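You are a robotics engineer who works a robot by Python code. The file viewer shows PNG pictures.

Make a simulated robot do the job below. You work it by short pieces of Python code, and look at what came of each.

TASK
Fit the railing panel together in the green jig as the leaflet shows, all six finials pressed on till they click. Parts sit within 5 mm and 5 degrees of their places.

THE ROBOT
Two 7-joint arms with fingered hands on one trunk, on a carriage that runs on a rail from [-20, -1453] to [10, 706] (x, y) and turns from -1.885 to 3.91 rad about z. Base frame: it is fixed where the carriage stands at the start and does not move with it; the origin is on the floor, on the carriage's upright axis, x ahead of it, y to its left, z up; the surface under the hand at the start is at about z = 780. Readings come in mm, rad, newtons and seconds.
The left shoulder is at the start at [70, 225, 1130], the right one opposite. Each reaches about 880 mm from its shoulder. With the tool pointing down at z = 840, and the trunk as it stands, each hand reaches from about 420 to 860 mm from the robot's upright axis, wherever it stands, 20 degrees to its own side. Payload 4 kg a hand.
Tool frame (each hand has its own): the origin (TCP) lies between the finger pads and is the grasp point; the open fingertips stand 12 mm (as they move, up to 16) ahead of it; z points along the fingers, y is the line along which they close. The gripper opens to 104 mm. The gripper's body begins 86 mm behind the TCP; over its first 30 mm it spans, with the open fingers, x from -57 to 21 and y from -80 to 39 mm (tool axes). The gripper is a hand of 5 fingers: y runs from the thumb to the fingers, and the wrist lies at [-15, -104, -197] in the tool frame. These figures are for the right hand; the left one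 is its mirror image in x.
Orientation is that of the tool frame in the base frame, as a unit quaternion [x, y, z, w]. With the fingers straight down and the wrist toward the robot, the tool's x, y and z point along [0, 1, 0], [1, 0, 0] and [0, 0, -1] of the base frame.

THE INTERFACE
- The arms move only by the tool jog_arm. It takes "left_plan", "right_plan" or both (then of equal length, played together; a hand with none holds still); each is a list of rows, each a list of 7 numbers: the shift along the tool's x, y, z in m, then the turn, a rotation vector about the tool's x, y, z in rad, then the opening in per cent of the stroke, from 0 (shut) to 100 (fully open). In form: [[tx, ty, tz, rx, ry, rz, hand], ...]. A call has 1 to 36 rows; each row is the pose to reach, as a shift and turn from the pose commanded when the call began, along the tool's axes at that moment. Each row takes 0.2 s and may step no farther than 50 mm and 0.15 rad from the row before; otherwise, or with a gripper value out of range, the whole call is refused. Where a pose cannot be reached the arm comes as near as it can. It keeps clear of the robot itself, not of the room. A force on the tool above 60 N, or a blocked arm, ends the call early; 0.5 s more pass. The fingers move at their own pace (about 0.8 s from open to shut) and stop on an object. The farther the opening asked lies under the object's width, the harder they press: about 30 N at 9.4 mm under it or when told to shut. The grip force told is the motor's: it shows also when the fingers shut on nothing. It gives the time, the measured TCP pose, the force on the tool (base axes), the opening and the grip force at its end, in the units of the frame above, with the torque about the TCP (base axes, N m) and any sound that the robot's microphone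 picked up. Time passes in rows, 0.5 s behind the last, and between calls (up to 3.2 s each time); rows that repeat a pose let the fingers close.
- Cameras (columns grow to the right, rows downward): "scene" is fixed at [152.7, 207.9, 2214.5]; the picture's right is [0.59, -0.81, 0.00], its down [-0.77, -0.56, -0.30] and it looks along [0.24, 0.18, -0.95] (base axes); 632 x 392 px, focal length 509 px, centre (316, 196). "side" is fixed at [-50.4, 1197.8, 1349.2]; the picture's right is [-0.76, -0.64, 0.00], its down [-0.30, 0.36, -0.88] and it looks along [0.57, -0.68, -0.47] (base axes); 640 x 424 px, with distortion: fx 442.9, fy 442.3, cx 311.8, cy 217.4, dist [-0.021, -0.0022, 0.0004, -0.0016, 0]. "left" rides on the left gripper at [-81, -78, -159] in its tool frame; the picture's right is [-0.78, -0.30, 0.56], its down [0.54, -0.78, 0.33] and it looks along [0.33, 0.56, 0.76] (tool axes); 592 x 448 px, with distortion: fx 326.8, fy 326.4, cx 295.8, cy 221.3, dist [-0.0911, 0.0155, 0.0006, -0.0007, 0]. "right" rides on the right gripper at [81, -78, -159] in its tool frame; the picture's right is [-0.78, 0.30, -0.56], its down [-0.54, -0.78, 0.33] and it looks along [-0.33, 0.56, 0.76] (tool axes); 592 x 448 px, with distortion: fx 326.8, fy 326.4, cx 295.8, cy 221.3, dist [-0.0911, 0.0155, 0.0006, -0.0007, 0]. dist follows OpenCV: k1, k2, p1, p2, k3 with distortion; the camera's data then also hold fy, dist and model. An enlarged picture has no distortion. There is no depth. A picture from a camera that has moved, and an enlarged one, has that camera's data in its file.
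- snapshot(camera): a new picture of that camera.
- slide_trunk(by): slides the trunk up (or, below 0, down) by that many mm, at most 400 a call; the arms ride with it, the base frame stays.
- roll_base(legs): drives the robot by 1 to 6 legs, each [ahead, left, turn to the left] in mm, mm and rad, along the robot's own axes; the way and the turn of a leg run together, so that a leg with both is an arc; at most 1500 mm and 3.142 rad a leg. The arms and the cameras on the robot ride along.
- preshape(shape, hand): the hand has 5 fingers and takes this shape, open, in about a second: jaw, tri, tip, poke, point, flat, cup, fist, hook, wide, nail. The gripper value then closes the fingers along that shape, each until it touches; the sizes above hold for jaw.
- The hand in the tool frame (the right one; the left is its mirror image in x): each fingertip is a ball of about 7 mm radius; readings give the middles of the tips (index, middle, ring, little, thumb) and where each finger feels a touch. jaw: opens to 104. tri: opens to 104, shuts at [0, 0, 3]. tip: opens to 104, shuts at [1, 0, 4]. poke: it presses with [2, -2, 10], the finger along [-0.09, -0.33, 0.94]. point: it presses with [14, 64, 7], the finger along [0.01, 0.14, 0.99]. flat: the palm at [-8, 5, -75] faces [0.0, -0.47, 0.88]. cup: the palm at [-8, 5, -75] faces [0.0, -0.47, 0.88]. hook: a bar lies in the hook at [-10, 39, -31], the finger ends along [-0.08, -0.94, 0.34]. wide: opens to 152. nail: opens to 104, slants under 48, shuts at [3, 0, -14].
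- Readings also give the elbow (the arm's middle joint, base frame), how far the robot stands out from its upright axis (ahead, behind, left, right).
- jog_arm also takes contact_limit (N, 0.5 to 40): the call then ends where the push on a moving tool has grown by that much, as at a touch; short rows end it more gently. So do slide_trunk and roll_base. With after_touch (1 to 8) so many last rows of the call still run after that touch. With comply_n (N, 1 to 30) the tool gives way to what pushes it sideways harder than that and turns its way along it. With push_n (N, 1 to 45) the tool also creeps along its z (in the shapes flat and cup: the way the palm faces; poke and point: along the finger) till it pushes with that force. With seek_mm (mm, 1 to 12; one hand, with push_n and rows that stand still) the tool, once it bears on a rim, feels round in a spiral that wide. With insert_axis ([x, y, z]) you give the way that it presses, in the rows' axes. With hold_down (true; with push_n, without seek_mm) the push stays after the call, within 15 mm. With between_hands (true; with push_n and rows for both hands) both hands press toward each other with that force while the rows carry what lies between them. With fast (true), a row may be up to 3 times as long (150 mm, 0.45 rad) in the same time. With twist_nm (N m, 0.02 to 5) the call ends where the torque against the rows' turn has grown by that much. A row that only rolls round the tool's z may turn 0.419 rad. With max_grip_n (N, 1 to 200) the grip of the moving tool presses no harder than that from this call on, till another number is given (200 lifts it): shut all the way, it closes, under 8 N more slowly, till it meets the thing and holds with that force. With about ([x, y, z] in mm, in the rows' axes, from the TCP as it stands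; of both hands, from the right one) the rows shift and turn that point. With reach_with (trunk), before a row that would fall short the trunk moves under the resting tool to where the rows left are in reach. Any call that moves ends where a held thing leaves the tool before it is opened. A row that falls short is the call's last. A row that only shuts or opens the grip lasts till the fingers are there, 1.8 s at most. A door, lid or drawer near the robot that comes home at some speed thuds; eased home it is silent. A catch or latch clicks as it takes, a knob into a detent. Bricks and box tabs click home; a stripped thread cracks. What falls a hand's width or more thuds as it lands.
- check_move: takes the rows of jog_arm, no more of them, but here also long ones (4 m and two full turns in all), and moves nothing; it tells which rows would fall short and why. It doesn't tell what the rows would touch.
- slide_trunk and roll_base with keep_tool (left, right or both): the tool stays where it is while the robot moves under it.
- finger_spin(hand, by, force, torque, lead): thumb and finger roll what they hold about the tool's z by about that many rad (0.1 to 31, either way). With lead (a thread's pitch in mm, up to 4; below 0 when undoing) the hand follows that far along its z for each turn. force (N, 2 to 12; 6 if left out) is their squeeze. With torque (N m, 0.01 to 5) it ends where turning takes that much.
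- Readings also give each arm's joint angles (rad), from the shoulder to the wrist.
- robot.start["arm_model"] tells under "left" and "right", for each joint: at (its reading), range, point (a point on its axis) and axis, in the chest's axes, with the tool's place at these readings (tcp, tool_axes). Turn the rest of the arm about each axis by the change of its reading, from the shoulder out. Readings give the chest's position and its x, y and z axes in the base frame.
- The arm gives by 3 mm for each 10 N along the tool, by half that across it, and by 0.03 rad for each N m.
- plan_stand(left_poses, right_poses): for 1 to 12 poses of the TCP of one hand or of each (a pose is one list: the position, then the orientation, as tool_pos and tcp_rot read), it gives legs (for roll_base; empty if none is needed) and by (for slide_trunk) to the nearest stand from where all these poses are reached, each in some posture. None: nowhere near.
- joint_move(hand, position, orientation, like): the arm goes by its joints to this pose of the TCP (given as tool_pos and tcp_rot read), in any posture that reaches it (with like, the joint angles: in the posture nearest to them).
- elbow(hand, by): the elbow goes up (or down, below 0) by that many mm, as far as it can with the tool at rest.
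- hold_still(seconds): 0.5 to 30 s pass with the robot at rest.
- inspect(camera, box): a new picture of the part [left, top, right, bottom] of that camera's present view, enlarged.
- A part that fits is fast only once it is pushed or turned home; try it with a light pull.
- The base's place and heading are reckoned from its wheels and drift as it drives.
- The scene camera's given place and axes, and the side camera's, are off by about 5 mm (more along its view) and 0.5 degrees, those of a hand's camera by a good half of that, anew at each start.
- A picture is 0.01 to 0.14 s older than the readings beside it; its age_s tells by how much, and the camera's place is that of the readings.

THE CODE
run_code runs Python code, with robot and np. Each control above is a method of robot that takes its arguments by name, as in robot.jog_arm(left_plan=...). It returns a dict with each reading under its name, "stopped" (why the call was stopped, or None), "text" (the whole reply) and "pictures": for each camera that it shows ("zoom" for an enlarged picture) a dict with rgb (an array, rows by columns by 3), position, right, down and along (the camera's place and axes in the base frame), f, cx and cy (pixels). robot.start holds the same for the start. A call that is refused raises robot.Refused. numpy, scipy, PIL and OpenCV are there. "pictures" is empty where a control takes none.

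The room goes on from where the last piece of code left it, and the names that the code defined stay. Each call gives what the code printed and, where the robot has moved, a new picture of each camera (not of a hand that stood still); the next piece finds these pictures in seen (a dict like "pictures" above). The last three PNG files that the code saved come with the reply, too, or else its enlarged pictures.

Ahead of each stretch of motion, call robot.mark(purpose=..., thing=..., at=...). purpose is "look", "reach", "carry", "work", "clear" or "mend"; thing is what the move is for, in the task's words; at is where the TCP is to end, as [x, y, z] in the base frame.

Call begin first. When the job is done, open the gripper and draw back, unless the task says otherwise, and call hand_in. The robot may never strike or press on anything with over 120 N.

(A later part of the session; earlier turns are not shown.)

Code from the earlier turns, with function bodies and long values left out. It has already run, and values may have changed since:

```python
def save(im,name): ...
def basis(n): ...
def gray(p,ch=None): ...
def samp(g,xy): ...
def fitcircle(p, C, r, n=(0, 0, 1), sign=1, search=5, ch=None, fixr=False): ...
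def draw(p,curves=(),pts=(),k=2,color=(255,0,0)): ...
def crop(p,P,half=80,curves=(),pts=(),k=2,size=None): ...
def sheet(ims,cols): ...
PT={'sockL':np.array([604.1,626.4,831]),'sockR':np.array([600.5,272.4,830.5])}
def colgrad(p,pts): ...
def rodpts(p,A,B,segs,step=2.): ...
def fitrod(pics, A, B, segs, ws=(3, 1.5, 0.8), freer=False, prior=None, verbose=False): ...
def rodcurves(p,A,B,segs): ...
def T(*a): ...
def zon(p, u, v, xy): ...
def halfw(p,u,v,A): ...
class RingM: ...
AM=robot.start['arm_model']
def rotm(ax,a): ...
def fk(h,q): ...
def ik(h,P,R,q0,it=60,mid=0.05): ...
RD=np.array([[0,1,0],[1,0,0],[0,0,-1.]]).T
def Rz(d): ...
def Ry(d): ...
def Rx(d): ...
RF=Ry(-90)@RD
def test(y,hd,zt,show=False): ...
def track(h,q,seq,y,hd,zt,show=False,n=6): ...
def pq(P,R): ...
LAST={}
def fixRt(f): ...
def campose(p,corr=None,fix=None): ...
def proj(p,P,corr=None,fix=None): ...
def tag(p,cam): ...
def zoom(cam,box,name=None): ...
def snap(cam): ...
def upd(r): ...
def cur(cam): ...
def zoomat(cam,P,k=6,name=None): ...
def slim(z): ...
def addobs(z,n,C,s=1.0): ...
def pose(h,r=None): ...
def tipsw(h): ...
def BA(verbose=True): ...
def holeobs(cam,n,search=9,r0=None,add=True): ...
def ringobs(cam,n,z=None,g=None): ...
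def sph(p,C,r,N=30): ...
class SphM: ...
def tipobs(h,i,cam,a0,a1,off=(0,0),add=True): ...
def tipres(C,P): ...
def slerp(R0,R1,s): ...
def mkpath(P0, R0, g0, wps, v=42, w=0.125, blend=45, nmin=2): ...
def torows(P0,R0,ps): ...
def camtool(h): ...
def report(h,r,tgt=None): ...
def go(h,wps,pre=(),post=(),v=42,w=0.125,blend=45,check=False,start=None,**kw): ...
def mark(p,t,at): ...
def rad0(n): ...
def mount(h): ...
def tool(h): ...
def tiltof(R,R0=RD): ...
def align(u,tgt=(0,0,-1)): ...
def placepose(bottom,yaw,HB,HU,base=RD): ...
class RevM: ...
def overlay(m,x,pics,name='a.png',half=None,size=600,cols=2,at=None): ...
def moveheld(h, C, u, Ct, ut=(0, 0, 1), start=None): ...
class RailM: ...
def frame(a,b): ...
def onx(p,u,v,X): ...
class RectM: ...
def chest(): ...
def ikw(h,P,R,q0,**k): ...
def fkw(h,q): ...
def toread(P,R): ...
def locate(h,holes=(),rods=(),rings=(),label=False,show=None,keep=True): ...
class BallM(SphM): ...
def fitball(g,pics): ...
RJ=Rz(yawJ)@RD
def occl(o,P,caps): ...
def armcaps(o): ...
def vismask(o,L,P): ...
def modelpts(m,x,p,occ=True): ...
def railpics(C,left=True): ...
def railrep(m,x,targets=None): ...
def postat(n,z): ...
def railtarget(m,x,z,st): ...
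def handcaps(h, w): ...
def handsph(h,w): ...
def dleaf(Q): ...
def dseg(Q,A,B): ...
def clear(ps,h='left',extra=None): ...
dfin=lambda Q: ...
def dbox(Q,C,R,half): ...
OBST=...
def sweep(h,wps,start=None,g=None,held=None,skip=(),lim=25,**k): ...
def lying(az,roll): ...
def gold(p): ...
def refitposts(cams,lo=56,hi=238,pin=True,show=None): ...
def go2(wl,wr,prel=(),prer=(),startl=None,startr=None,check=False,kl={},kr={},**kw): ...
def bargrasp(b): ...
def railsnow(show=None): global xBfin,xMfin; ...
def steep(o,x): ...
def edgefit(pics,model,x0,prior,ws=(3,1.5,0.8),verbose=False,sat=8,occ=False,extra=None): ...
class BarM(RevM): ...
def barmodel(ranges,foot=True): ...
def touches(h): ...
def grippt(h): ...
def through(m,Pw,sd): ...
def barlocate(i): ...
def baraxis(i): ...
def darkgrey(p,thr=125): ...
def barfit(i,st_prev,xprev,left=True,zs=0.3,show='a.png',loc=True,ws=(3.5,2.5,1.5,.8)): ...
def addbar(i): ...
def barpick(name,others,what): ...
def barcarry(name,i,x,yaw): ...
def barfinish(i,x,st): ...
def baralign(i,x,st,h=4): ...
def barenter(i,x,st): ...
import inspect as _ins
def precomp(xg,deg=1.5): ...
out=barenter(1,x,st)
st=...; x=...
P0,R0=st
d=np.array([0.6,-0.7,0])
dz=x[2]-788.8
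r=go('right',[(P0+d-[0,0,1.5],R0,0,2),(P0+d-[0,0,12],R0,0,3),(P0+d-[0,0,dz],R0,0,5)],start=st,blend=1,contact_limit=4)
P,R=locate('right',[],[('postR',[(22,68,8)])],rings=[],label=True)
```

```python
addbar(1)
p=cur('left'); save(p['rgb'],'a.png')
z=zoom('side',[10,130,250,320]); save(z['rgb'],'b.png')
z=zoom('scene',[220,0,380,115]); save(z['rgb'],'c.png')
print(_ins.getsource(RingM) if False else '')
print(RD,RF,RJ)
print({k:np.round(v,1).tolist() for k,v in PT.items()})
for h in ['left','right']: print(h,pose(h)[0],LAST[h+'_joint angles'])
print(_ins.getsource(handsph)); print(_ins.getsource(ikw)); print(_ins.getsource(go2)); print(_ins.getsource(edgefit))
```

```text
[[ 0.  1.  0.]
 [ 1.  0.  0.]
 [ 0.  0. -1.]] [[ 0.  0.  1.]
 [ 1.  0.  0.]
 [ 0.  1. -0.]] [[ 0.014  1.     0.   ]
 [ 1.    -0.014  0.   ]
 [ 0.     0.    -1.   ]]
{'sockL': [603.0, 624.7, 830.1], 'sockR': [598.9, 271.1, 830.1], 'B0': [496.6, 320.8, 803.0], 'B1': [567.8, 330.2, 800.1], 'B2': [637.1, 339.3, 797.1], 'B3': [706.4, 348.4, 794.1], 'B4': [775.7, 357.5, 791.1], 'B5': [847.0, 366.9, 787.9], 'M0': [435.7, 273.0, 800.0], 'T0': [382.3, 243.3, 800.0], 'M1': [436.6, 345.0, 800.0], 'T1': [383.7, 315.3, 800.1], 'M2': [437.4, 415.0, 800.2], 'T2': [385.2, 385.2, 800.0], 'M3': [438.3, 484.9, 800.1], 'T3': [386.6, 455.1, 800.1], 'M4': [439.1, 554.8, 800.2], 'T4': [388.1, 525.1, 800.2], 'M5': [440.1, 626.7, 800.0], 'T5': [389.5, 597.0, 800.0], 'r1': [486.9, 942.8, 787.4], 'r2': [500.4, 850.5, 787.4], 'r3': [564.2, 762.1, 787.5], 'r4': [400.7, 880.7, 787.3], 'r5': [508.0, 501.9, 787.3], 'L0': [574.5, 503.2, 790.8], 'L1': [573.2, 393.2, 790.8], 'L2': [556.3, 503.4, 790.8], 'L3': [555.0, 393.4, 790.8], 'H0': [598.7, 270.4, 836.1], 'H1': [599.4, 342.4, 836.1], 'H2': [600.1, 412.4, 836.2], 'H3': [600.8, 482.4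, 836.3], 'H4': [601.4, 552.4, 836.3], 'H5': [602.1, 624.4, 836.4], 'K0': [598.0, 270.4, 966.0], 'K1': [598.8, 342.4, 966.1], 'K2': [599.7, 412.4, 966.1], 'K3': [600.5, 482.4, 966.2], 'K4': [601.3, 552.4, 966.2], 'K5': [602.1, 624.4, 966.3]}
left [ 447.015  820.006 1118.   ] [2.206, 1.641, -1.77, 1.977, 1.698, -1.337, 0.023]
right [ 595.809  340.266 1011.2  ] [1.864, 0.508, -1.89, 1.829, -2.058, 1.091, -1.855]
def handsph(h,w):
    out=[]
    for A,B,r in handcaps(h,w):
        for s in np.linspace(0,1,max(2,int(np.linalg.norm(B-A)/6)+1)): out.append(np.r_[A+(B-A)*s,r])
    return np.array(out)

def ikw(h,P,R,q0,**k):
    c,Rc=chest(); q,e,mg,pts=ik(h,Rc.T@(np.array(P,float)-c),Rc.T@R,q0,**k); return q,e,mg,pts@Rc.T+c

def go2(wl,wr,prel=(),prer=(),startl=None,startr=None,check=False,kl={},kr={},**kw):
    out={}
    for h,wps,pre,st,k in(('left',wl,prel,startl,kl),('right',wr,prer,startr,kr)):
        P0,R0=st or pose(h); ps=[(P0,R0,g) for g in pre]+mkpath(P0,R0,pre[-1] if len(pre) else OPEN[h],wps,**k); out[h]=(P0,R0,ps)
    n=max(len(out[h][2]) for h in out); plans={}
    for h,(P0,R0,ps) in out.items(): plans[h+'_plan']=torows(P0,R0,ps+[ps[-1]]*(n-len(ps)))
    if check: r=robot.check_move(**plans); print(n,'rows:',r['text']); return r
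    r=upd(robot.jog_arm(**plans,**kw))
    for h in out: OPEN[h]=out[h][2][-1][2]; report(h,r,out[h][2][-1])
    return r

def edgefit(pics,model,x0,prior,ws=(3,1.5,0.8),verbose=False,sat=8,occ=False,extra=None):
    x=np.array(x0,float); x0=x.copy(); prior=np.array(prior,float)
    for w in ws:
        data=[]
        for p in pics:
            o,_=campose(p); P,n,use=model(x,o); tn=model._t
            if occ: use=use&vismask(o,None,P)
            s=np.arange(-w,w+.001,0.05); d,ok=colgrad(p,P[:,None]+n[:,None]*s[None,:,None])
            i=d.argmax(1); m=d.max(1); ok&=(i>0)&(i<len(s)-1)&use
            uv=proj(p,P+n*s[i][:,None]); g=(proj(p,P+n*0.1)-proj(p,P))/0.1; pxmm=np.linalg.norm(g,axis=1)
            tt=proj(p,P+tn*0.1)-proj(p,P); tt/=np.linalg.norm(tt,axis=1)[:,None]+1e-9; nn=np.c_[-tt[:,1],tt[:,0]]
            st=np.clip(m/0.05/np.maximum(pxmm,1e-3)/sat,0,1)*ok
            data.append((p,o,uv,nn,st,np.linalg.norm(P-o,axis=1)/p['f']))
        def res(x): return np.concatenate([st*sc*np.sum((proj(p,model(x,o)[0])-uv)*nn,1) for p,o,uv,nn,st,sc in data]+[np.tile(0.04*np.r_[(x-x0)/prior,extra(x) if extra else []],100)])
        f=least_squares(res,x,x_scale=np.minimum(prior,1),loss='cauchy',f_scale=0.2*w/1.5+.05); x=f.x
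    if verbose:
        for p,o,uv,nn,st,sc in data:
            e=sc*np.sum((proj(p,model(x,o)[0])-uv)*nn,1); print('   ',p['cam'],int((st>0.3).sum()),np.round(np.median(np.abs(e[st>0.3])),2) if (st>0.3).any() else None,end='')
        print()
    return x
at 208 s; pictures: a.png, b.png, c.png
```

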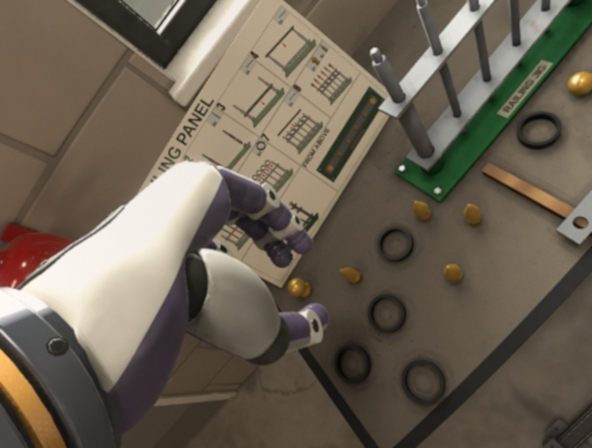

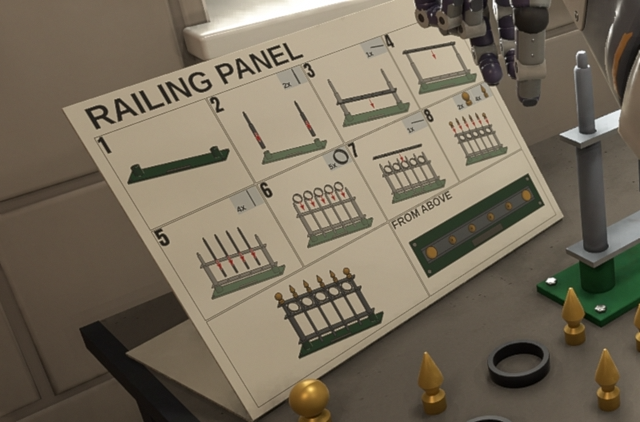

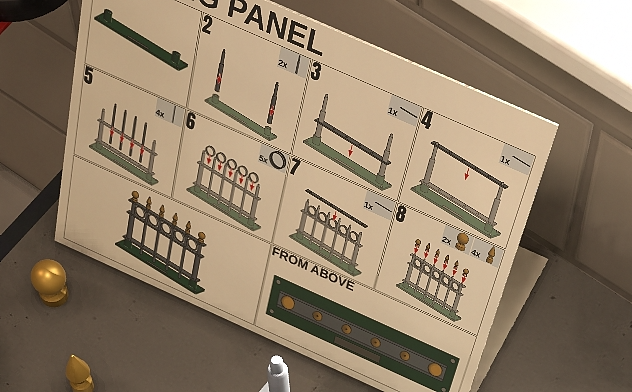

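```python
SL={i:(PT['K%d'%(i-1)]+PT['K%d'%i])/2+[0,(1 if i==1 else -1 if i==5 else 0),28.1] for i in range(1,6)}
def simpath(h,wps,q0=None,start=None,mid=0.02,verbose=True,**k):
    P0,R0=start or pose(h); q=np.array(LAST[h+'_joint angles'] if q0 is None else q0); ps=mkpath(P0,R0,0,wps,**k); worst=(9,None); emax=0; jump=0
    for i,(P,R,g) in enumerate(ps):
        qn,e,mg,pts=ikw(h,P,R,q,it=25,mid=mid); jump=max(jump,np.abs(qn-q).max()); q=qn; emax=max(emax,e)
        if mg<worst[0]: worst=(round(mg,2),i)
    if verbose: print('  rows',len(ps),'q',q.round(2),'worst margin',worst,'emax',round(emax,1),'jump',round(jump,2),'elbow',pts[3].round(),'wrist',pts[5].round())
    return q
rng=np.random.default_rng(0)
for h in ['left','right']:
    lo,hi=np.array(AM[h]['range']).T
    for i in ([1,2,3,5] if h=='left' else [1,2,3]):
        P=SL[i]+[-4,0,25.8]; sols=[]
        for t in range(30):
            q,e,mg,pts=ikw(h,P,RF,rng.uniform(lo,hi),it=80)
            if e<1 and not any(np.abs(q-s[1]).max()<0.5 for s in sols): sols.append((mg,q,pts[3]))
        sols.sort(key=lambda s:-s[0]); print(h,i)
        for mg,q,el in sols[:5]: print('   ',round(mg,2),q.round(2),el.round())
```

```text
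left 1
    0.43 [ 0.52  0.03 -1.13  1.48 -1.75 -1.16  1.76] [252. 608. 899.]
    0.38 [ 0.43 -0.02 -1.01  1.48  1.26  1.04 -1.35] [225. 591. 885.]
left 2
    0.64 [ 0.53  0.23 -1.14  1.64 -1.66 -1.17  1.78] [251. 677. 904.]
    0.58 [ 0.42  0.18 -1.01  1.64  1.36  1.04 -1.34] [223. 659. 886.]
    0.28 [ 0.12 -0.12 -0.57  1.64  0.75  0.65 -1.05] [133. 563. 858.]
left 3
    0.74 [ 0.36  0.34 -0.91  1.76 -1.77 -0.98  1.87] [201. 714. 889.]
    0.68 [ 0.29  0.28 -0.81  1.76  1.29  0.89 -1.25] [183. 696. 876.]
    0.29 [ 0.03 -0.11 -0.37  1.76  0.52  0.5  -0.77] [104. 572. 853.]
left 5
    0.65 [ 0.11  0.49 -0.49  1.87  1.19  0.72 -0.94] [126. 767. 888.]
    0.65 [ 0.61  0.83 -1.23  1.87  1.64  1.27 -1.04] [219. 855. 994.]
    0.65 [ 0.25  0.66 -0.73  1.87 -1.74 -0.93  2.12] [159. 813. 925.]
    0.65 [ 0.65  0.84 -1.28  1.87 -1.48 -1.29  2.1 ] [ 225.  857. 1001.]
    0.56 [-0.01  0.15 -0.17  1.87  0.57  0.43 -0.51] [ 92. 665. 853.]
right 1
    0.71 [ 0.54  0.52 -1.16  1.8   1.56  1.2  -1.27] [239.  14. 933.]
    0.71 [ 0.31  0.38 -0.84  1.8  -1.79 -0.93  1.91] [185.  54. 887.]
    0.64 [ 0.17  0.24 -0.64  1.8   1.15  0.75 -1.15] [149.  96. 865.]
    0.34 [ 0.01 -0.06 -0.33  1.8   0.53  0.47 -0.72] [ 99. 193. 851.]
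    0.16 [-0.03 -0.24 -0.18  1.8  -0.03  0.42 -0.28] [ 84. 251. 860.]
right 2
    0.66 [ 0.43  0.26 -1.01  1.7  -1.74 -1.06  1.81] [223.  95. 891.]
    0.63 [ 0.38  0.23 -0.95  1.7   1.34  1.   -1.32] [210. 105. 883.]
    0.26 [ 0.07 -0.14 -0.47  1.7   0.62  0.57 -0.92] [116. 221. 856.]
right 3
    0.51 [ 0.53  0.11 -1.14  1.55 -1.71 -1.16  1.76] [254. 147. 900.]
    0.36 [ 0.3  -0.04 -0.83  1.55  1.09  0.88 -1.28] [188. 195. 869.]
at 208 s; pictures: none, as the robot has not moved
```

```python
RW=25.76
def ringgrasp(n,yaw,z=792.0):
    R=Rz(yaw)@RD; P=np.r_[PT[n][:2],z]+R[:,1]*RW; return P,R
RFJ=Rz(-0.66)@RF
def ringheld(): return np.array([[RW*np.sin(a),-RW+RW*np.cos(a),z,2.5] for a in np.linspace(0,2*np.pi,32,endpoint=False) for z in (0,9.5)])
P0,R0=tool('right'); G,RG=ringgrasp('r5',40)
wp=[(P0+[0,0,85],R0,28,24),([500,440,1075],slerp(R0,RG,.5),24,38),(G+[-25,-10,130],RG,22,38),(G+[0,0,30],RG,22,20)]
sweep('right',wp,start=(P0,R0),g=28,blend=35,lim=40); q=simpath('right',wp+[(G,RG,22,8)],start=(P0,R0))
sweep('right',[(G,RG,22,8)],start=(G+[0,0,30],RG),g=24,lim=40)
Hh=SL[1]+[-4,0,RW+68]
wp2=[(G+[0,0,60],RG,0,20),([500,400,1000],slerp(RG,RFJ,.6),0,38),(Hh+[-55,0,5],RFJ,0,30),(Hh,RFJ,0,14)]
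q2=simpath('right',wp2,q0=q,start=(G,RG)); q3=simpath('right',[(Hh-[0,0,68],RFJ,0)],q0=q2,start=(Hh,RFJ))
sweep('right',wp2,start=(G,RG),g=5,held=ringheld(),lim=40,skip=('table',))
print(robot.check_move(right_plan=torows(P0,R0,[(w[0],w[1],20) for w in wp+[(G,RG,22,8)]+wp2+[(Hh-[0,0,68],RFJ,0)]]))['text'])
print('left')
P0,R0=pose('left')
for n,yaw,s in(('r4',20,2),('r2',10,3),('r1',20,4),('r3',0,5)):
    G,RG=ringgrasp(n,yaw); print(n)
    q=simpath('left',[(G+[0,0,120],RG,22),(G,RG,22)],start=(P0,R0)); sweep('left',[(G,RG,22,8)],start=(G+[0,0,100],RG),g=24,lim=40)
    Hh=SL[s]+[-4,0,RW+68]; wp2=[(G+[0,0,110],RG,0,20),([510,(G[1]+Hh[1])/2,1010],slerp(RG,RFJ,.6),0,38),(Hh+[-55,0,5],RFJ,0,30),(Hh,RFJ,0,14)]
    q2=simpath('left',wp2,q0=q,start=(G,RG)); q3=simpath('left',[(Hh-[0,0,68],RFJ,0)],q0=q2,start=(Hh,RFJ))
    print(robot.check_move(left_plan=torows(P0,R0,[(w[0],w[1],20) for w in [(G+[0,0,120],RG,22),(G,RG,22)]+wp2+[(Hh-[0,0,68],RFJ,0)]]))['text'])
```

```text
18 rows; clearances: {'postR': (26.7, 0, [-39, 0, -52, 8]), 'railM': (7.4, 14, [-44, 26, -86, 15]), 'pick1': (5.8, 1, [9, 21, 4, 8]), 'pick2': (36.6, 5, [9, 21, 4, 8]), 'pick3': (10.2, 17, [-44, 26, -86, 15]), 'pick4': (25.5, 17, [-9, 39, -40, 10]), 'railB': (14.4, 17, [-9, 33, -21, 8]), 'plate': (20.3, 17, [-9, 21, 4, 8]), 'table': (30.2, 17, [9, 21, 4, 8])}
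  rows 22 q [ 1.34  0.12 -1.9   1.5  -2.4   0.81 -2.04] worst margin (np.float64(0.47), 21) emax 0.0 jump 0.07 elbow [ 405.  146. 1106.] wrist [457. 440. 989.]
6 rows; clearances: {'table': (0.2, 5, [9, 19, 4, 8]), 'railB': (5.6, 5, [-42, 19, -54, 9]), 'plate': (-2.7, 5, [-9, 22, -2, 8]), 'railM': (35.8, 0, [-41, 4, -97, 15]), 'pick4': (26.6, 3, [-9, 37, -40, 10]), 'pick3': (10.2, 3, [-44, 26, -86, 15])}
  rows 22 q [ 2.01 -0.24 -2.57  2.03 -2.86  2.01 -0.18] worst margin (np.float64(0.0), 6) emax 150.4 jump 0.5 elbow [ 379.  256. 1315.] wrist [ 343.  384. 1023.]
  rows 4 q [ 1.82 -0.27 -2.57  1.9  -2.86  2.01 -0.16] worst margin (np.float64(0.0), 0) emax 130.5 jump 0.07 elbow [ 395.  266. 1253.] wrist [335. 406. 971.]
22 rows; clearances: {'railB': (6.9, 0, [-42, 19, -54, 9]), 'plate': (3.9, 0, [-9, 13, -2, 8]), 'pick4': (31.5, 1, [-27, 26, -86, 15]), 'pick3': (10.1, 3, [-44, 26, -86, 15]), 'railM': (6.7, 4, [-44, 26, -86, 15]), 'postR': (7.4, 20, [-21, -40, 10, 2]), 'pick1': (5.9, 20, [24, -36, 10, 2])}
right hand would fall short: row 7, 8, 9, 10 (row 7: joint 3, 5 at its end (1 is at the shoulder); short by 101.0 mm and 0.541 rad; another posture of the arm reaches the last pose; with reach_with the robot looks for a place from which the rows are in reach)
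right fingertips at the last pose, as now bent (base frame): [[598.0, 316.0, 1028.0], [597.0, 298.0, 1022.0], [529.0, 283.0, 1013.0], [523.0, 271.0, 1012.0], [597.0, 307.0, 1009.0]]
left
r4
  rows 11 q [ 0.99  1.6  -1.67  1.94  0.48 -0.61  1.39] worst margin (np.float64(0.39), 5) emax 0.0 jump 0.21 elbow [  82.  956. 1183.] wrist [322. 868. 989.]
15 rows; clearances: {'table': (0.2, 14, [-9, 19, 4, 8])}
  rows 27 q [ 0.59  0.24 -1.1   1.8  -1.51 -1.1   1.59] worst margin (np.float64(0.02), 11) emax 0.0 jump 0.24 elbow [270. 681. 918.] wrist [398. 395. 984.]
  rows 4 q [ 0.54  0.25 -1.16  1.65 -1.65 -1.17  1.78] worst margin (np.float64(0.65), 3) emax 0.0 jump 0.07 elbow [254. 681. 907.] wrist [398. 395. 916.]
every row is in reach
left fingertips at the last pose, as now bent (base frame): [[600.0, 368.0, 1044.0], [600.0, 386.0, 1044.0], [540.0, 402.0, 1014.0], [534.0, 413.0, 1013.0], [599.0, 377.0, 997.0]]
r2
  rows 11 q [ 1.    1.36 -1.52  1.71  0.76 -0.62  0.99] worst margin (np.float64(0.52), 2) emax 0.0 jump 0.17 elbow [ 153.  944. 1141.] wrist [420. 852. 989.]
15 rows; clearances: {'s1': (0.3, 12, [-9, 37, -38, 10]), 'table': (0.2, 14, [-9, 19, 4, 8])}
  rows 25 q [ 0.56  0.44 -1.04  1.92 -1.47 -1.07  1.66] worst margin (np.float64(0.07), 12) emax 0.0 jump 0.26 elbow [251. 744. 928.] wrist [399. 465. 984.]
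  rows 4 q [ 0.49  0.42 -1.09  1.77 -1.64 -1.13  1.86] worst margin (np.float64(0.61), 0) emax 0.0 jump 0.07 elbow [233. 739. 914.] wrist [399. 465. 916.]
every row is in reach
left fingertips at the last pose, as now bent (base frame): [[601.0, 438.0, 1044.0], [601.0, 456.0, 1044.0], [541.0, 472.0, 1014.0], [535.0, 484.0, 1013.0], [600.0, 447.0, 997.0]]
r1
  rows 11 q [ 1.01  1.43 -1.55  1.55  0.9  -0.53  0.94] worst margin (np.float64(0.54), 0) emax 0.0 jump 0.14 elbow [ 133.  950. 1154.] wrist [408. 930. 989.]
15 rows; clearances: {'table': (0.2, 14, [-9, 19, 4, 8])}
  rows 26 q [ 0.57  0.65 -1.03  1.99 -1.42 -1.09  1.79] worst margin (np.float64(0.12), 14) emax 0.0 jump 0.3 elbow [235. 808. 958.] wrist [400. 535. 984.]
  rows 4 q [ 0.47  0.61 -1.05  1.84 -1.61 -1.12  1.97] worst margin (np.float64(0.54), 0) emax 0.0 jump 0.07 elbow [215. 796. 936.] wrist [400. 535. 916.]
every row is in reach
left fingertips at the last pose, as now bent (base frame): [[602.0, 508.0, 1044.0], [602.0, 526.0, 1044.0], [542.0, 542.0, 1014.0], [536.0, 553.0, 1013.0], [601.0, 517.0, 997.0]]
r3
  rows 11 q [ 1.05  1.12 -1.48  1.62  0.81 -0.7   0.84] worst margin (np.float64(0.52), 1) emax 0.0 jump 0.13 elbow [ 220.  913. 1108.] wrist [486. 777. 989.]
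15 rows; clearances: {'table': (0.2, 14, [-9, 19, 4, 8]), 's1': (31.8, 14, [39, 0, -52, 8])}
  rows 23 q [ 0.5   0.83 -0.93  2.02 -1.43 -1.05  1.95] worst margin (np.float64(0.1), 13) emax 0.0 jump 0.26 elbow [201. 855. 982.] wrist [401. 605. 984.]
  rows 4 q [ 0.41  0.77 -0.97  1.87 -1.62 -1.1   2.11] worst margin (np.float64(0.51), 0) emax 0.0 jump 0.07 elbow [188. 841. 960.] wrist [401. 605. 916.]
every row is in reach
left fingertips at the last pose, as now bent (base frame): [[603.0, 578.0, 1044.0], [603.0, 596.0, 1044.0], [543.0, 612.0, 1014.0], [538.0, 624.0, 1013.0], [602.0, 587.0, 997.0]]
at 208 s; pictures: scene, side
```

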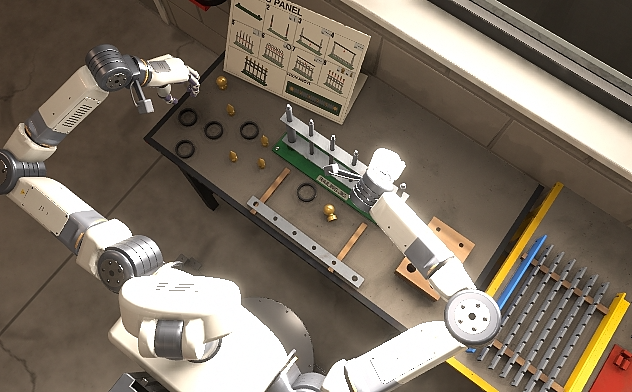

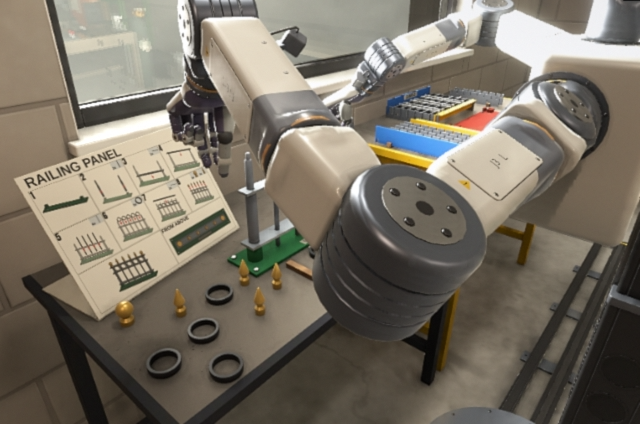

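```python
z=zoomat('right',[505,414,796],k=4); save(z['rgb'],'a.png')
OBST['b2']=lambda Q:np.minimum(np.linalg.norm(Q-np.array([505,414,796.1]),axis=1)-16,np.linalg.norm(Q-np.array([491,390,793.]),axis=1)-14)
P0,R0=pose('left')
def clear1(h,P,R,g,skip=('table',),dz=(0,15,30,45,60,80,100,130,160)):
    H=handsph(h,g); out={}
    for z in dz:
        Q=P+[0,0,z]+H[:,:3]@R.T
        for n,f in OBST.items():
            if n in skip: continue
            d=(f(Q)-H[:,3]).min()
            if d<out.get(n,45): out[n]=round(float(d))
    return out
for n in ['r1','r2','r3','r4','r5']:
    for yaw in ((-75,-60,-45,45,60,75) if n=='r5' else (-45,-30,-15,0,15,30,45)):
        G,RG=ringgrasp(n,yaw); q=simpath('left',[(G+[0,0,120],RG,22),(G,RG,22)],start=(P0,R0),verbose=False)
        print(n,yaw,clear1('left',G,RG,22),q.round(2))
```

```text
r1 -45 {} [ 0.85  1.31 -1.26  1.16  2.27 -0.86 -1.35]
r1 -30 {} [ 0.89  1.37 -1.37  1.28  2.21 -0.64 -1.06]
r1 -15 {} [ 0.96  1.41 -1.48  1.38  1.98 -0.46 -0.61]
r1 0 {} [ 1.01  1.43 -1.55  1.47  1.48 -0.39  0.1 ]
r1 15 {} [ 1.01  1.43 -1.55  1.53  1.   -0.48  0.77]
r1 30 {} [ 1.    1.42 -1.53  1.58  0.77 -0.65  1.2 ]
r1 45 {} [ 0.97  1.38 -1.48  1.6   0.69 -0.86  1.47]
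r2 -45 {'s1': 5} [ 0.92  1.3  -1.35  1.43  2.06 -0.69 -1.03]
r2 -30 {'s1': 7} [ 0.97  1.34 -1.45  1.52  1.84 -0.51 -0.6 ]
r2 -15 {'s1': 0} [ 1.01  1.36 -1.52  1.61  1.4  -0.44  0.04]
r2 0 {'s1': 0} [ 1.01  1.36 -1.52  1.68  0.95 -0.51  0.68]
r2 15 {'s1': 4} [ 1.    1.35 -1.52  1.73  0.7  -0.68  1.12]
r2 30 {'s1': 16} [ 0.99  1.32 -1.5   1.75  0.6  -0.88  1.42]
r2 45 {'s1': 31} [ 0.97  1.27 -1.46  1.76  0.58 -1.09  1.64]
r3 -45 {'plate': 43, 's3': 22} [ 0.99  1.08 -1.34  1.4   1.78 -0.7  -0.71]
r3 -30 {'s3': 33} [ 1.04  1.11 -1.44  1.49  1.5  -0.57 -0.22]
r3 -15 {'s1': 42, 's3': 44} [ 1.05  1.13 -1.47  1.56  1.11 -0.58  0.36]
r3 0 {'s1': 32, 's3': 43} [ 1.05  1.12 -1.48  1.62  0.81 -0.7   0.84]
r3 15 {'postL': 43, 'railM': 32, 's1': 22, 's3': 39} [ 1.05  1.09 -1.48  1.65  0.65 -0.87  1.19]
r3 30 {'postL': 20, 'railM': 8, 's1': 12, 's3': 35} [ 1.05  1.05 -1.47  1.66  0.59 -1.07  1.46]
r3 45 {'postL': 3, 'railM': -16, 's1': 12, 's3': 32} [ 1.05  1.   -1.47  1.65  0.58 -1.26  1.68]
r4 -45 {} [ 1.08  1.56 -1.7   1.65  2.29 -0.56 -1.27]
r4 -30 {} [ 1.08  1.59 -1.72  1.73  2.07 -0.38 -0.85]
r4 -15 {} [ 1.03  1.62 -1.69  1.81  1.47 -0.28 -0.06]
r4 0 {} [ 1.03  1.62 -1.71  1.87  0.79 -0.36  0.8 ]
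r4 15 {} [ 0.99  1.61 -1.67  1.93  0.52 -0.54  1.28]
r4 30 {} [ 0.96  1.58 -1.64  1.97  0.45 -0.76  1.57]
r4 45 {} [ 0.92  1.54 -1.57  1.99  0.47 -0.97  1.78]
r5 -75 {'railB': 13, 'plate': 17, 'railM': 7, 'pick4': 41, 'pick3': 20, 'pick2': 41, 'b2': 11} [ 1.01  0.72 -1.4   1.67  1.43 -0.82 -0.5 ]
r5 -60 {'railB': 7, 'plate': 6, 'pick3': 7, 'b2': 19, 'railM': -1} [ 1.01  0.75 -1.44  1.75  1.16 -0.75 -0.06]
r5 -45 {'railB': 6, 'plate': -1, 'pick4': 39, 'pick3': 7, 'b2': 32, 'railM': -5} [ 1.    0.76 -1.45  1.81  0.87 -0.79  0.4 ]
r5 45 {'railB': 12, 'plate': -1, 'railM': 18, 'pick4': 28, 'pick2': 39} [ 1.23  0.48 -1.77  1.78  0.66 -1.69  2.21]
r5 60 {'railB': 24, 'plate': 7, 'railM': 6, 'pick4': 38, 'pick2': 15, 'pick1': 45} [ 1.3   0.41 -1.84  1.71  0.84 -1.75  2.46]
r5 75 {'railB': 38, 'plate': 18, 'railM': -18, 'pick3': 27, 'pick2': -9} [ 1.35  0.35 -1.9   1.63  1.04 -1.77  2.69]
at 208 s; pictures: a.png
```

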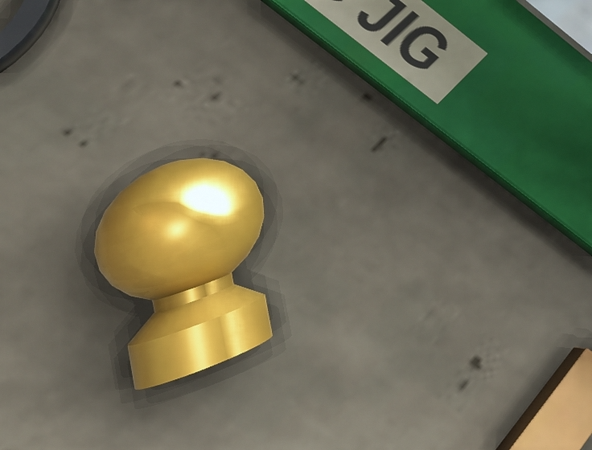

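```python
def qtrace(h,wps,q0,start,mid=0.02,**k):
    q=np.array(q0); out=[]
    for P,R,g in mkpath(*start,0,wps,**k):
        q,e,mg,pts=ikw(h,P,R,q,it=25,mid=mid); out.append(np.r_[q,mg,pts[3],pts[5]])
    return np.array(out)
def ringway(G,RG,s,lift=90,xm=545,zm=960,f=.55,Rt=None,Hh=None):
    Rt=RFJ if Rt is None else Rt; Hh=SL[s]+[-4,0,RW+68] if Hh is None else Hh
    return [(G+[0,0,lift],RG,0,22),([xm,(G[1]+Hh[1])/2+20,zm],slerp(RG,Rt,f),0,42),(Hh+[-50,8,3],Rt,0,34),(Hh,Rt,0,14)]
P0,R0=pose('left'); G,RG=ringgrasp('r4',25); q=simpath('left',[(G+[0,0,120],RG,22),(G,RG,22)],start=(P0,R0))
np.set_printoptions(linewidth=200,suppress=True)
wp=ringway(G,RG,5,xm=510,zm=960); t=qtrace('left',wp,q,(G,RG)); print(t.round(2)); sweep('left',wp,start=(G,RG),g=5,held=ringheld(),lim=45,skip=('table',))
Pr,Rr=tool('right'); RP=Rz(45)@RD
wr=[(Pr+[0,0,90],Rr,28,24),([560,170,1150],RP,28,38)]
sweep('right',wr,start=(Pr,Rr),g=30,lim=45); simpath('right',wr,start=(Pr,Rr)); go('right',wr,start=(Pr,Rr),check=True)
```

```text
rows 11 q [ 0.99  1.59 -1.67  1.96  0.46 -0.69  1.48] worst margin (np.float64(0.37), 5) emax 0.0 jump 0.22 elbow [  84.  956. 1181.] wrist [323. 861. 989.]
[[   0.94    1.6    -1.61    1.97    0.47   -0.69    1.47    0.55   82.44  956.4  1183.19  323.1   861.06  993.91]
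 [   0.92    1.63   -1.55    1.99    0.52   -0.71    1.43    0.52   76.27  956.53 1189.13  323.1   861.06 1008.03]
 [   0.91    1.66   -1.49    2.03    0.59   -0.73    1.37    0.49   67.28  956.34 1197.77  323.1   861.05 1029.5 ]
 [   0.9     1.7    -1.42    2.07    0.66   -0.76    1.31    0.45   57.86  955.65 1206.75  322.4   859.87 1052.87]
 [   0.91    1.74   -1.38    2.13    0.63   -0.77    1.34    0.38   47.9   954.45 1215.37  316.33  849.31 1074.92]
 [   0.91    1.74   -1.4     2.2     0.4    -0.77    1.53    0.31   47.23  954.39 1215.45  305.83  829.52 1072.72]
 [   0.91    1.72   -1.43    2.25    0.16   -0.79    1.71    0.26   51.2   954.96 1211.66  297.36  810.76 1065.2 ]
 [   0.9     1.7    -1.46    2.29   -0.07   -0.84    1.86    0.22   59.05  955.79 1205.16  291.25  793.04 1055.38]
 [   0.87    1.65   -1.48    2.31   -0.27   -0.92    1.98    0.2    70.5   956.44 1195.88  287.76  776.32 1043.57]
 [   0.83    1.6    -1.47    2.32   -0.45   -1.      2.07    0.2    84.59  956.35 1183.42  287.16  760.6  1030.15]
 [   0.78    1.53   -1.46    2.31   -0.62   -1.09    2.12    0.21   99.84  954.94 1167.67  289.37  745.39 1015.99]
 [   0.73    1.46   -1.42    2.3    -0.75   -1.17    2.13    0.21  114.7   951.88 1149.62  292.52  727.13 1005.73]
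 [   0.69    1.39   -1.38    2.31   -0.86   -1.24    2.1     0.2   128.64  947.07 1130.31  296.02  706.08 1000.88]
 [   0.65    1.32   -1.33    2.3    -0.97   -1.29    2.06    0.21  142.31  940.02 1109.03  302.07  685.63  996.76]
 [   0.62    1.23   -1.28    2.29   -1.08   -1.31    2.02    0.23  155.81  930.37 1086.31  311.02  665.73  992.94]
 [   0.6     1.15   -1.24    2.26   -1.19   -1.3     1.98    0.26  169.26  918.03 1063.38  322.85  646.31  989.77]
 [   0.59    1.06   -1.2     2.22   -1.3    -1.28    1.95    0.3   183.17  903.15 1041.63  337.46  627.26  987.56]
 [   0.6     0.98   -1.16    2.16   -1.37   -1.24    1.94    0.36  197.37  887.64 1024.37  358.14  612.8   986.23]
 [   0.6     0.93   -1.12    2.1    -1.38   -1.2     1.95    0.41  204.57  878.44 1015.23  375.41  608.71  985.23]
 [   0.6     0.9    -1.09    2.06   -1.38   -1.16    1.96    0.45  209.37  871.22 1008.27  388.87  606.55  984.42]
 [   0.59    0.88   -1.06    2.03   -1.39   -1.13    1.96    0.48  211.91  865.81 1002.72  397.73  605.13  983.89]
 [   0.58    0.86   -1.04    2.02   -1.4    -1.11    1.96    0.49  211.28  863.01  998.58  400.69  604.66  983.72]]
22 rows; clearances: {'postL': (7.4, 20, [21, -40, 10, 2]), 'pick4': (6.1, 21, [-24, -36, 0, 2])}
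10 rows; clearances: {'postR': (26.8, 0, [-39, 0, -52, 8]), 'railM': (36.3, 0, [0, -22, 3, 8]), 'pick1': (6.7, 0, [9, 22, 4, 8])}
  rows 10 q [ 1.65  0.98 -1.19  1.74 -1.45  1.35 -3.  ] worst margin (np.float64(0.0), 8) emax 5.2 jump 0.26 elbow [ 279. -106. 1212.] wrist [ 497.   86. 1347.]
10 rows: right hand would fall short: row 9, 10 (row 9: joint 7 at its end (1 is at the shoulder); short by 13.0 mm and 0.035 rad; another posture of the arm reaches the last pose; with reach_with the robot looks for a place from which the rows are in reach)
right fingertips at the last pose, as now bent (base frame): [[560.0, 184.0, 1144.0], [569.0, 167.0, 1145.0], [574.0, 149.0, 1213.0], [581.0, 140.0, 1219.0], [553.0, 164.0, 1145.0]]
at 208 s; pictures: scene, side
```

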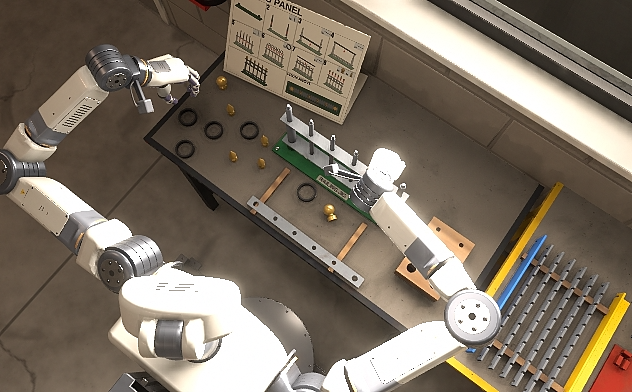

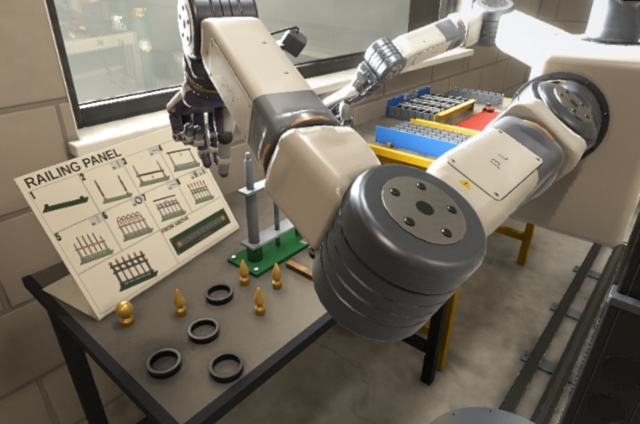

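```python
B2=np.array([505,414,796.]); Tp=np.array([598.5,270.7,1085])
def hs(yaw,up):  # tool z horizontal at azimuth yaw, tool x up*world z
    z=np.array([np.cos(np.radians(yaw)),np.sin(np.radians(yaw)),0]); xx=np.array([0,0,up*1.]); return np.c_[xx,np.cross(z,xx),z]
RB=Rz(-30)@RD
for h,yaws in(('right',(20,40,60,80)),('left',(-30,0,30))):
    st_=pose(h); q=simpath(h,[([480,414,1100],RB,0),(B2,RB,0)],start=st_)
    for yaw in yaws:
        print(h,yaw); R1=hs(yaw,1); simpath(h,[(B2+[0,0,80],RB,0),([500,340,1000],slerp(RB,R1,.6),0),(Tp,R1,0)],q0=q,start=(B2,RB))
        print('   ',robot.check_move(**{h+'_plan':torows(*st_,[([480,414,1100],RB,0),(B2,RB,0),(B2+[0,0,80],RB,0),([500,340,1000],slerp(RB,R1,.6),0),(Tp,R1,0)])})['text'].split('\n')[0])
print('good branch right')
q,e,mg,pts=ikw('right',B2,RB,[1,.7,-1.4,1.7,1,-.8,.5]); print(q,e)
for yaw in (20,40,60): R1=hs(yaw,1); simpath('right',[(B2+[0,0,80],RB,0),([500,340,1000],slerp(RB,R1,.6),0),(Tp,R1,0)],q0=q,start=(B2,RB))
```

```text
rows 15 q [ 1.5   0.02 -2.11  1.64 -2.2   1.47 -0.78] worst margin (np.float64(0.4), 6) emax 0.0 jump 0.16 elbow [ 414.  177. 1156.] wrist [407. 453. 993.]
right 20
  rows 18 q [ 2.07  0.16 -2.55  2.14 -2.74  1.8   1.02] worst margin (np.float64(0.02), 17) emax 0.0 jump 0.16 elbow [ 380.  122. 1336.] wrist [ 377.  301. 1070.]
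    every row is in reach
right 40
  rows 17 q [ 2.16  0.29 -2.57  2.24 -2.86  1.54  1.09] worst margin (np.float64(0.0), 10) emax 22.3 jump 0.3 elbow [ 359.   79. 1357.] wrist [ 369.  269. 1099.]
    right hand would fall short: row 5 (row 5: joint 3, 5 at its end (1 is at the shoulder); short by 117.0 mm and 0.541 rad; another posture of the arm reaches the last pose; with reach_with the robot looks for a place from which the rows are in reach)
right 60
  rows 17 q [ 0.22  0.25 -0.11  2.13 -2.63  0.73 -1.69] worst margin (np.float64(0.0), 9) emax 37.8 jump 0.6 elbow [167.  86. 872.] wrist [ 409.  152. 1070.]
    right hand would fall short: row 4, 5 (row 4: joint 5 at its end (1 is at the shoulder); short by 13.0 mm and 0.087 rad; another posture of the arm reaches the last pose; with reach_with the robot looks for a place from which the rows are in reach)
right 80
  rows 17 q [ 0.73  1.   -0.88  1.92 -2.06  0.08 -1.5 ] worst margin (np.float64(0.09), 10) emax 0.0 jump 0.21 elbow [ 216. -111. 1051.] wrist [ 461.   95. 1070.]
    every row is in reach
  rows 19 q [ 1.06  0.57 -1.58  1.88  0.54 -1.03  1.01] worst margin (np.float64(0.28), 6) emax 0.0 jump 0.13 elbow [ 334.  783. 1045.] wrist [422. 479. 993.]
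left -30
  rows 21 q [ 1.28  0.5  -1.48  1.8  -0.19 -0.11 -0.07] worst margin (np.float64(0.26), 11) emax 0.0 jump 0.13 elbow [ 371.  761. 1103.] wrist [ 480.  460. 1100.]
    left hand would fall short: row 5 (row 5: the arm would meet the other arm; short by 24.0 mm and 0.14 rad; the last pose is in reach with the trunk moved by 50.0 mm; with reach_with the robot looks for a place from which the rows are in reach)
left 0
  rows 19 q [ 1.29  0.29 -1.55  1.91 -0.26 -0.96 -0.03] worst margin (np.float64(0.31), 10) emax 0.0 jump 0.1 elbow [ 393.  696. 1097.] wrist [ 401.  375. 1100.]
    every row is in reach
left 30
  rows 17 q [ 1.53 -0.07 -1.8   1.67 -0.05 -1.63  0.22] worst margin (np.float64(0.22), 10) emax 0.0 jump 0.12 elbow [ 413.  573. 1171.] wrist [ 376.  263. 1100.]
    every row is in reach
good branch right
[ 0.911  0.138 -1.429  1.635  0.299 -1.851  1.838] 2.9201491128154826e-13
  rows 18 q [ 0.24  0.03 -0.49  2.14 -0.88 -1.11  2.26] worst margin (np.float64(0.02), 8) emax 0.0 jump 0.2 elbow [174. 164. 864.] wrist [ 377.  301. 1070.]
  rows 17 q [ 0.23  0.26 -0.37  2.21 -0.33 -0.88  2.11] worst margin (np.float64(0.07), 2) emax 0.0 jump 0.15 elbow [169.  86. 872.] wrist [ 380.  224. 1070.]
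  rows 17 q [ 0.3   0.57 -0.35  2.13  0.26 -0.6   1.98] worst margin (np.float64(0.08), 2) emax 0.0 jump 0.17 elbow [179. -12. 918.] wrist [ 409.  152. 1070.]
at 208 s; pictures: scene, side
```

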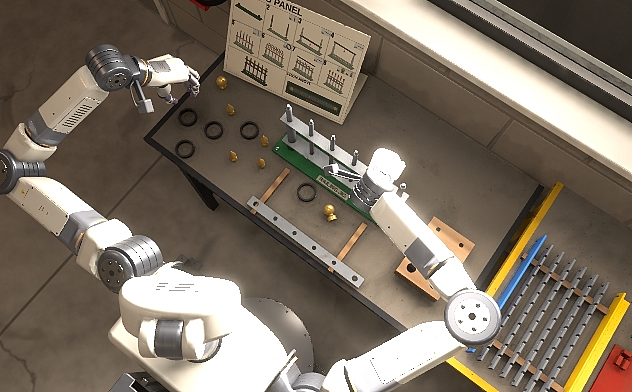

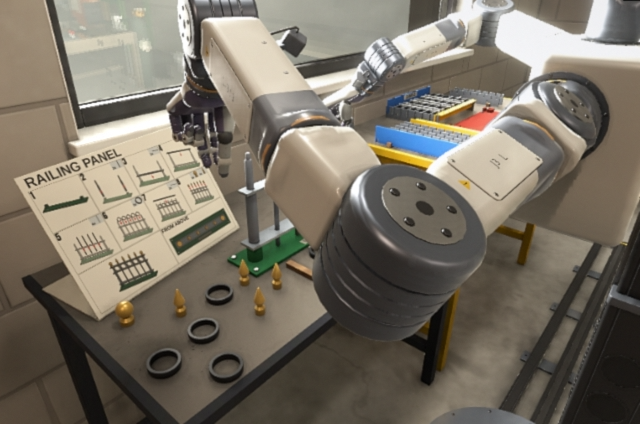

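```python
def viewuv(h,P,R,pts):
    t,Mm=mount(h); o=P+R@t; M=R@Mm; q=(np.array(pts)-o)@M; xy=q[:,:2]/q[:,2:]; r2=(xy**2).sum(1)[:,None]
    return (xy*(1-.0911*r2+.0155*r2**2)*326.8+[295.8,221.3]).round().astype(int).tolist(),o.round()
pts=[SL[1],SL[3],SL[5],[602,624,1090],[598,270,1090]]
for P,yaw,rx,ry in(([560,150,1160],25,0,0),([560,150,1160],25,20,0),([580,130,1150],25,30,0),([600,120,1130],20,35,0),([620,120,1130],30,35,0),([640,120,1130],35,35,0)):
    R=Rx(rx)@Rz(yaw)@RD; P=np.array(P,float); print(P,yaw,rx,viewuv('right',P,R,pts)); wr=[(Pr+[0,0,90],Rr,28,24),(P,R,28,38)]; simpath('right',wr,start=(Pr,Rr))
```

```text
[ 560.  150. 1160.] 25 0 ([[139, 168], [68, 61], [2, -38], [-45, -185], [187, 151]], array([ 454.,  189., 1321.]))
  rows 11 q [ 1.91  1.04 -1.49  1.82 -1.55  1.28 -2.75] worst margin (np.float64(0.25), 10) emax 0.0 jump 0.15 elbow [ 253. -118. 1254.] wrist [ 472.   92. 1357.]
[ 560.  150. 1160.] 25 20 ([[166, 232], [98, 159], [45, 99], [15, 18], [195, 199]], array([ 454.,  131., 1325.]))
  rows 11 q [ 1.69  1.17 -1.31  1.8  -1.35  1.08 -2.81] worst margin (np.float64(0.19), 10) emax 0.0 jump 0.17 elbow [ 223. -140. 1213.] wrist [ 472.   28. 1326.]
[ 580.  130. 1150.] 25 30 ([[157, 255], [93, 193], [46, 146], [13, 75], [170, 213]], array([ 474.,   83., 1309.]))
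  rows 11 q [ 1.5   1.2  -1.18  1.7  -1.2   0.99 -2.96] worst margin (np.float64(0.04), 10) emax 0.0 jump 0.21 elbow [ 216. -144. 1188.] wrist [ 492.  -19. 1292.]
[ 600.  120. 1130.] 20 35 ([[137, 267], [69, 212], [19, 171], [-25, 102], [138, 220]], array([ 498.,   67., 1289.]))
  rows 12 q [ 1.4   1.19 -1.12  1.63 -1.19  0.94 -2.94] worst margin (np.float64(0.06), 11) emax 0.0 jump 0.2 elbow [ 219. -142. 1173.] wrist [ 507.  -34. 1263.]
[ 620.  120. 1130.] 30 35 ([[131, 269], [78, 206], [42, 161], [13, 92], [134, 219]], array([ 511.,   51., 1279.]))
  rows 12 q [ 0.99  0.88 -0.41  1.49 -1.44  1.28 -3.  ] worst margin (np.float64(0.0), 9) emax 4.9 jump 0.41 elbow [ 270.  -92. 1083.] wrist [ 537.  -47. 1254.]
[ 640.  120. 1130.] 35 35 ([[118, 273], [74, 205], [46, 159], [24, 89], [119, 221]], array([ 529.,   44., 1273.]))
  rows 12 q [ 1.    0.73 -0.28  1.36 -1.53  1.41 -3.  ] worst margin (np.float64(0.0), 8) emax 10.4 jump 0.57 elbow [ 301.  -58. 1067.] wrist [ 564.  -53. 1251.]
at 208 s; pictures: none, as the robot has not moved
```

```python
Pr,Rr=tool('right'); RP=Rx(22)@Rz(20)@RD; PP=np.array([570,150,1160.])
wr=[(Pr+[0,0,95],Rr,28,24),(PP,RP,28,38)]
G,RG=ringgrasp('r4',25); wl=[(G+[0,-5,130],RG,22,40),(G+[0,0,32],RG,22,20)]
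sweep('right',wr,start=(Pr,Rr),g=30,lim=45); sweep('left',wl,lim=45)
go2(wl,wr,prer=[28,28],startr=(Pr,Rr),check=True)
mark('clear','bar',PP); go('right',[],pre=[28])
mark('reach','first ring',G); r=go2(wl,wr,startr=(Pr,Rr))
P,R=locate('left',[],[],rings=['r4','r2','r3'],show='a.png'); print(P,tiltof(R),'ring in tool',R.T@(PT['r4']-P)); print(LAST['left_fingertips'])
```

```text
11 rows; clearances: {'postR': (26.5, 0, [-39, 0, -52, 8]), 'railM': (35.9, 0, [0, -22, 3, 8]), 'pick1': (6.7, 0, [9, 22, 4, 8])}
13 rows; clearances: {'table': (32.2, 12, [-9, 18, 4, 8])}
13 rows: every row is in reach
left fingertips at the last pose, as now bent (base frame): [[451.0, 893.0, 820.0], [443.0, 909.0, 820.0], [410.0, 911.0, 880.0], [404.0, 921.0, 886.0], [405.0, 881.0, 821.0]]
right fingertips at the last pose, as now bent (base frame): [[576.0, 163.0, 1159.0], [576.0, 145.0, 1152.0], [573.0, 102.0, 1209.0], [576.0, 89.0, 1210.0], [561.0, 148.0, 1154.0]]
right t=209.4 P=[ 594.8  341.2 1010.1] tilt=[-1.79 -2.92 12.04] F=[ 0.5 -0.4 -0.9] Tq=[-0.01  0.02 -0.03] w=29.7 grip=0.1 err=[-1.   0.9 -1.1] [0. 0. 0.]
   q [ 1.862  0.508 -1.892  1.829 -2.058  1.091 -1.855] elbow [ 372.2   17.1 1270.8] chest z 1189.4 stopped: None
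   > right_mean force: [0.16, 0.01, 0.55]
   > right joints allow a turn about the tool's z of: [5.411, -0.698]
left t=212.5 P=[423.6 890.5 826.5] tilt=[-0.41  0.08 24.83] F=[ 0.8 -0.4 -0.3] Tq=[ 0.03  0.01 -0.01] w=25.0 grip=0.1 err=[-0.5 -1.1  2.5] [-7. -0. -3.]
   q [ 1.691  1.672 -2.232  2.018  0.6   -0.763  1.286] elbow [  60.9  957.8 1176. ] chest z 1189.5 stopped: None
   > left joints allow a turn about the tool's z of: [0.349, -2.094]
   > right joints allow a turn about the tool's z of: [2.967, -0.175]
right t=212.5 P=[ 568.8  149.8 1158.8] tilt=[21.63 -4.09 19.2 ] F=[-0.2  0.1  0.4] Tq=[0.02 0.01 0.02] w=29.7 grip=0.1 err=[-1.2 -0.2 -1.2] [ -2.  -3. -10.]
   q [ 1.943  1.175 -1.635  1.799 -1.312  0.963 -2.724] elbow [ 213.3 -139.1 1245.3] chest z 1189.5 stopped: None
   > left joints allow a turn about the tool's z of: [0.349, -2.094]
   > right joints allow a turn about the tool's z of: [2.967, -0.175]
  locate left dq [-0.   0.5 -0.2 -0.   0.2  2.3] rms 0.31 n 3
[423.709 890.7   825.923] [-0.17  0.13 24.89] ring in tool [  0.682 -24.949  38.726]
[[-9.5, 17.3, 4.0], [9.2, 17.5, 2.9], [25.2, -7.7, -56.0], [35.8, -7.8, -62.6], [0.0, -19.4, 3.3]]
at 213 s; pictures: scene, right, left, side, a.png
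```

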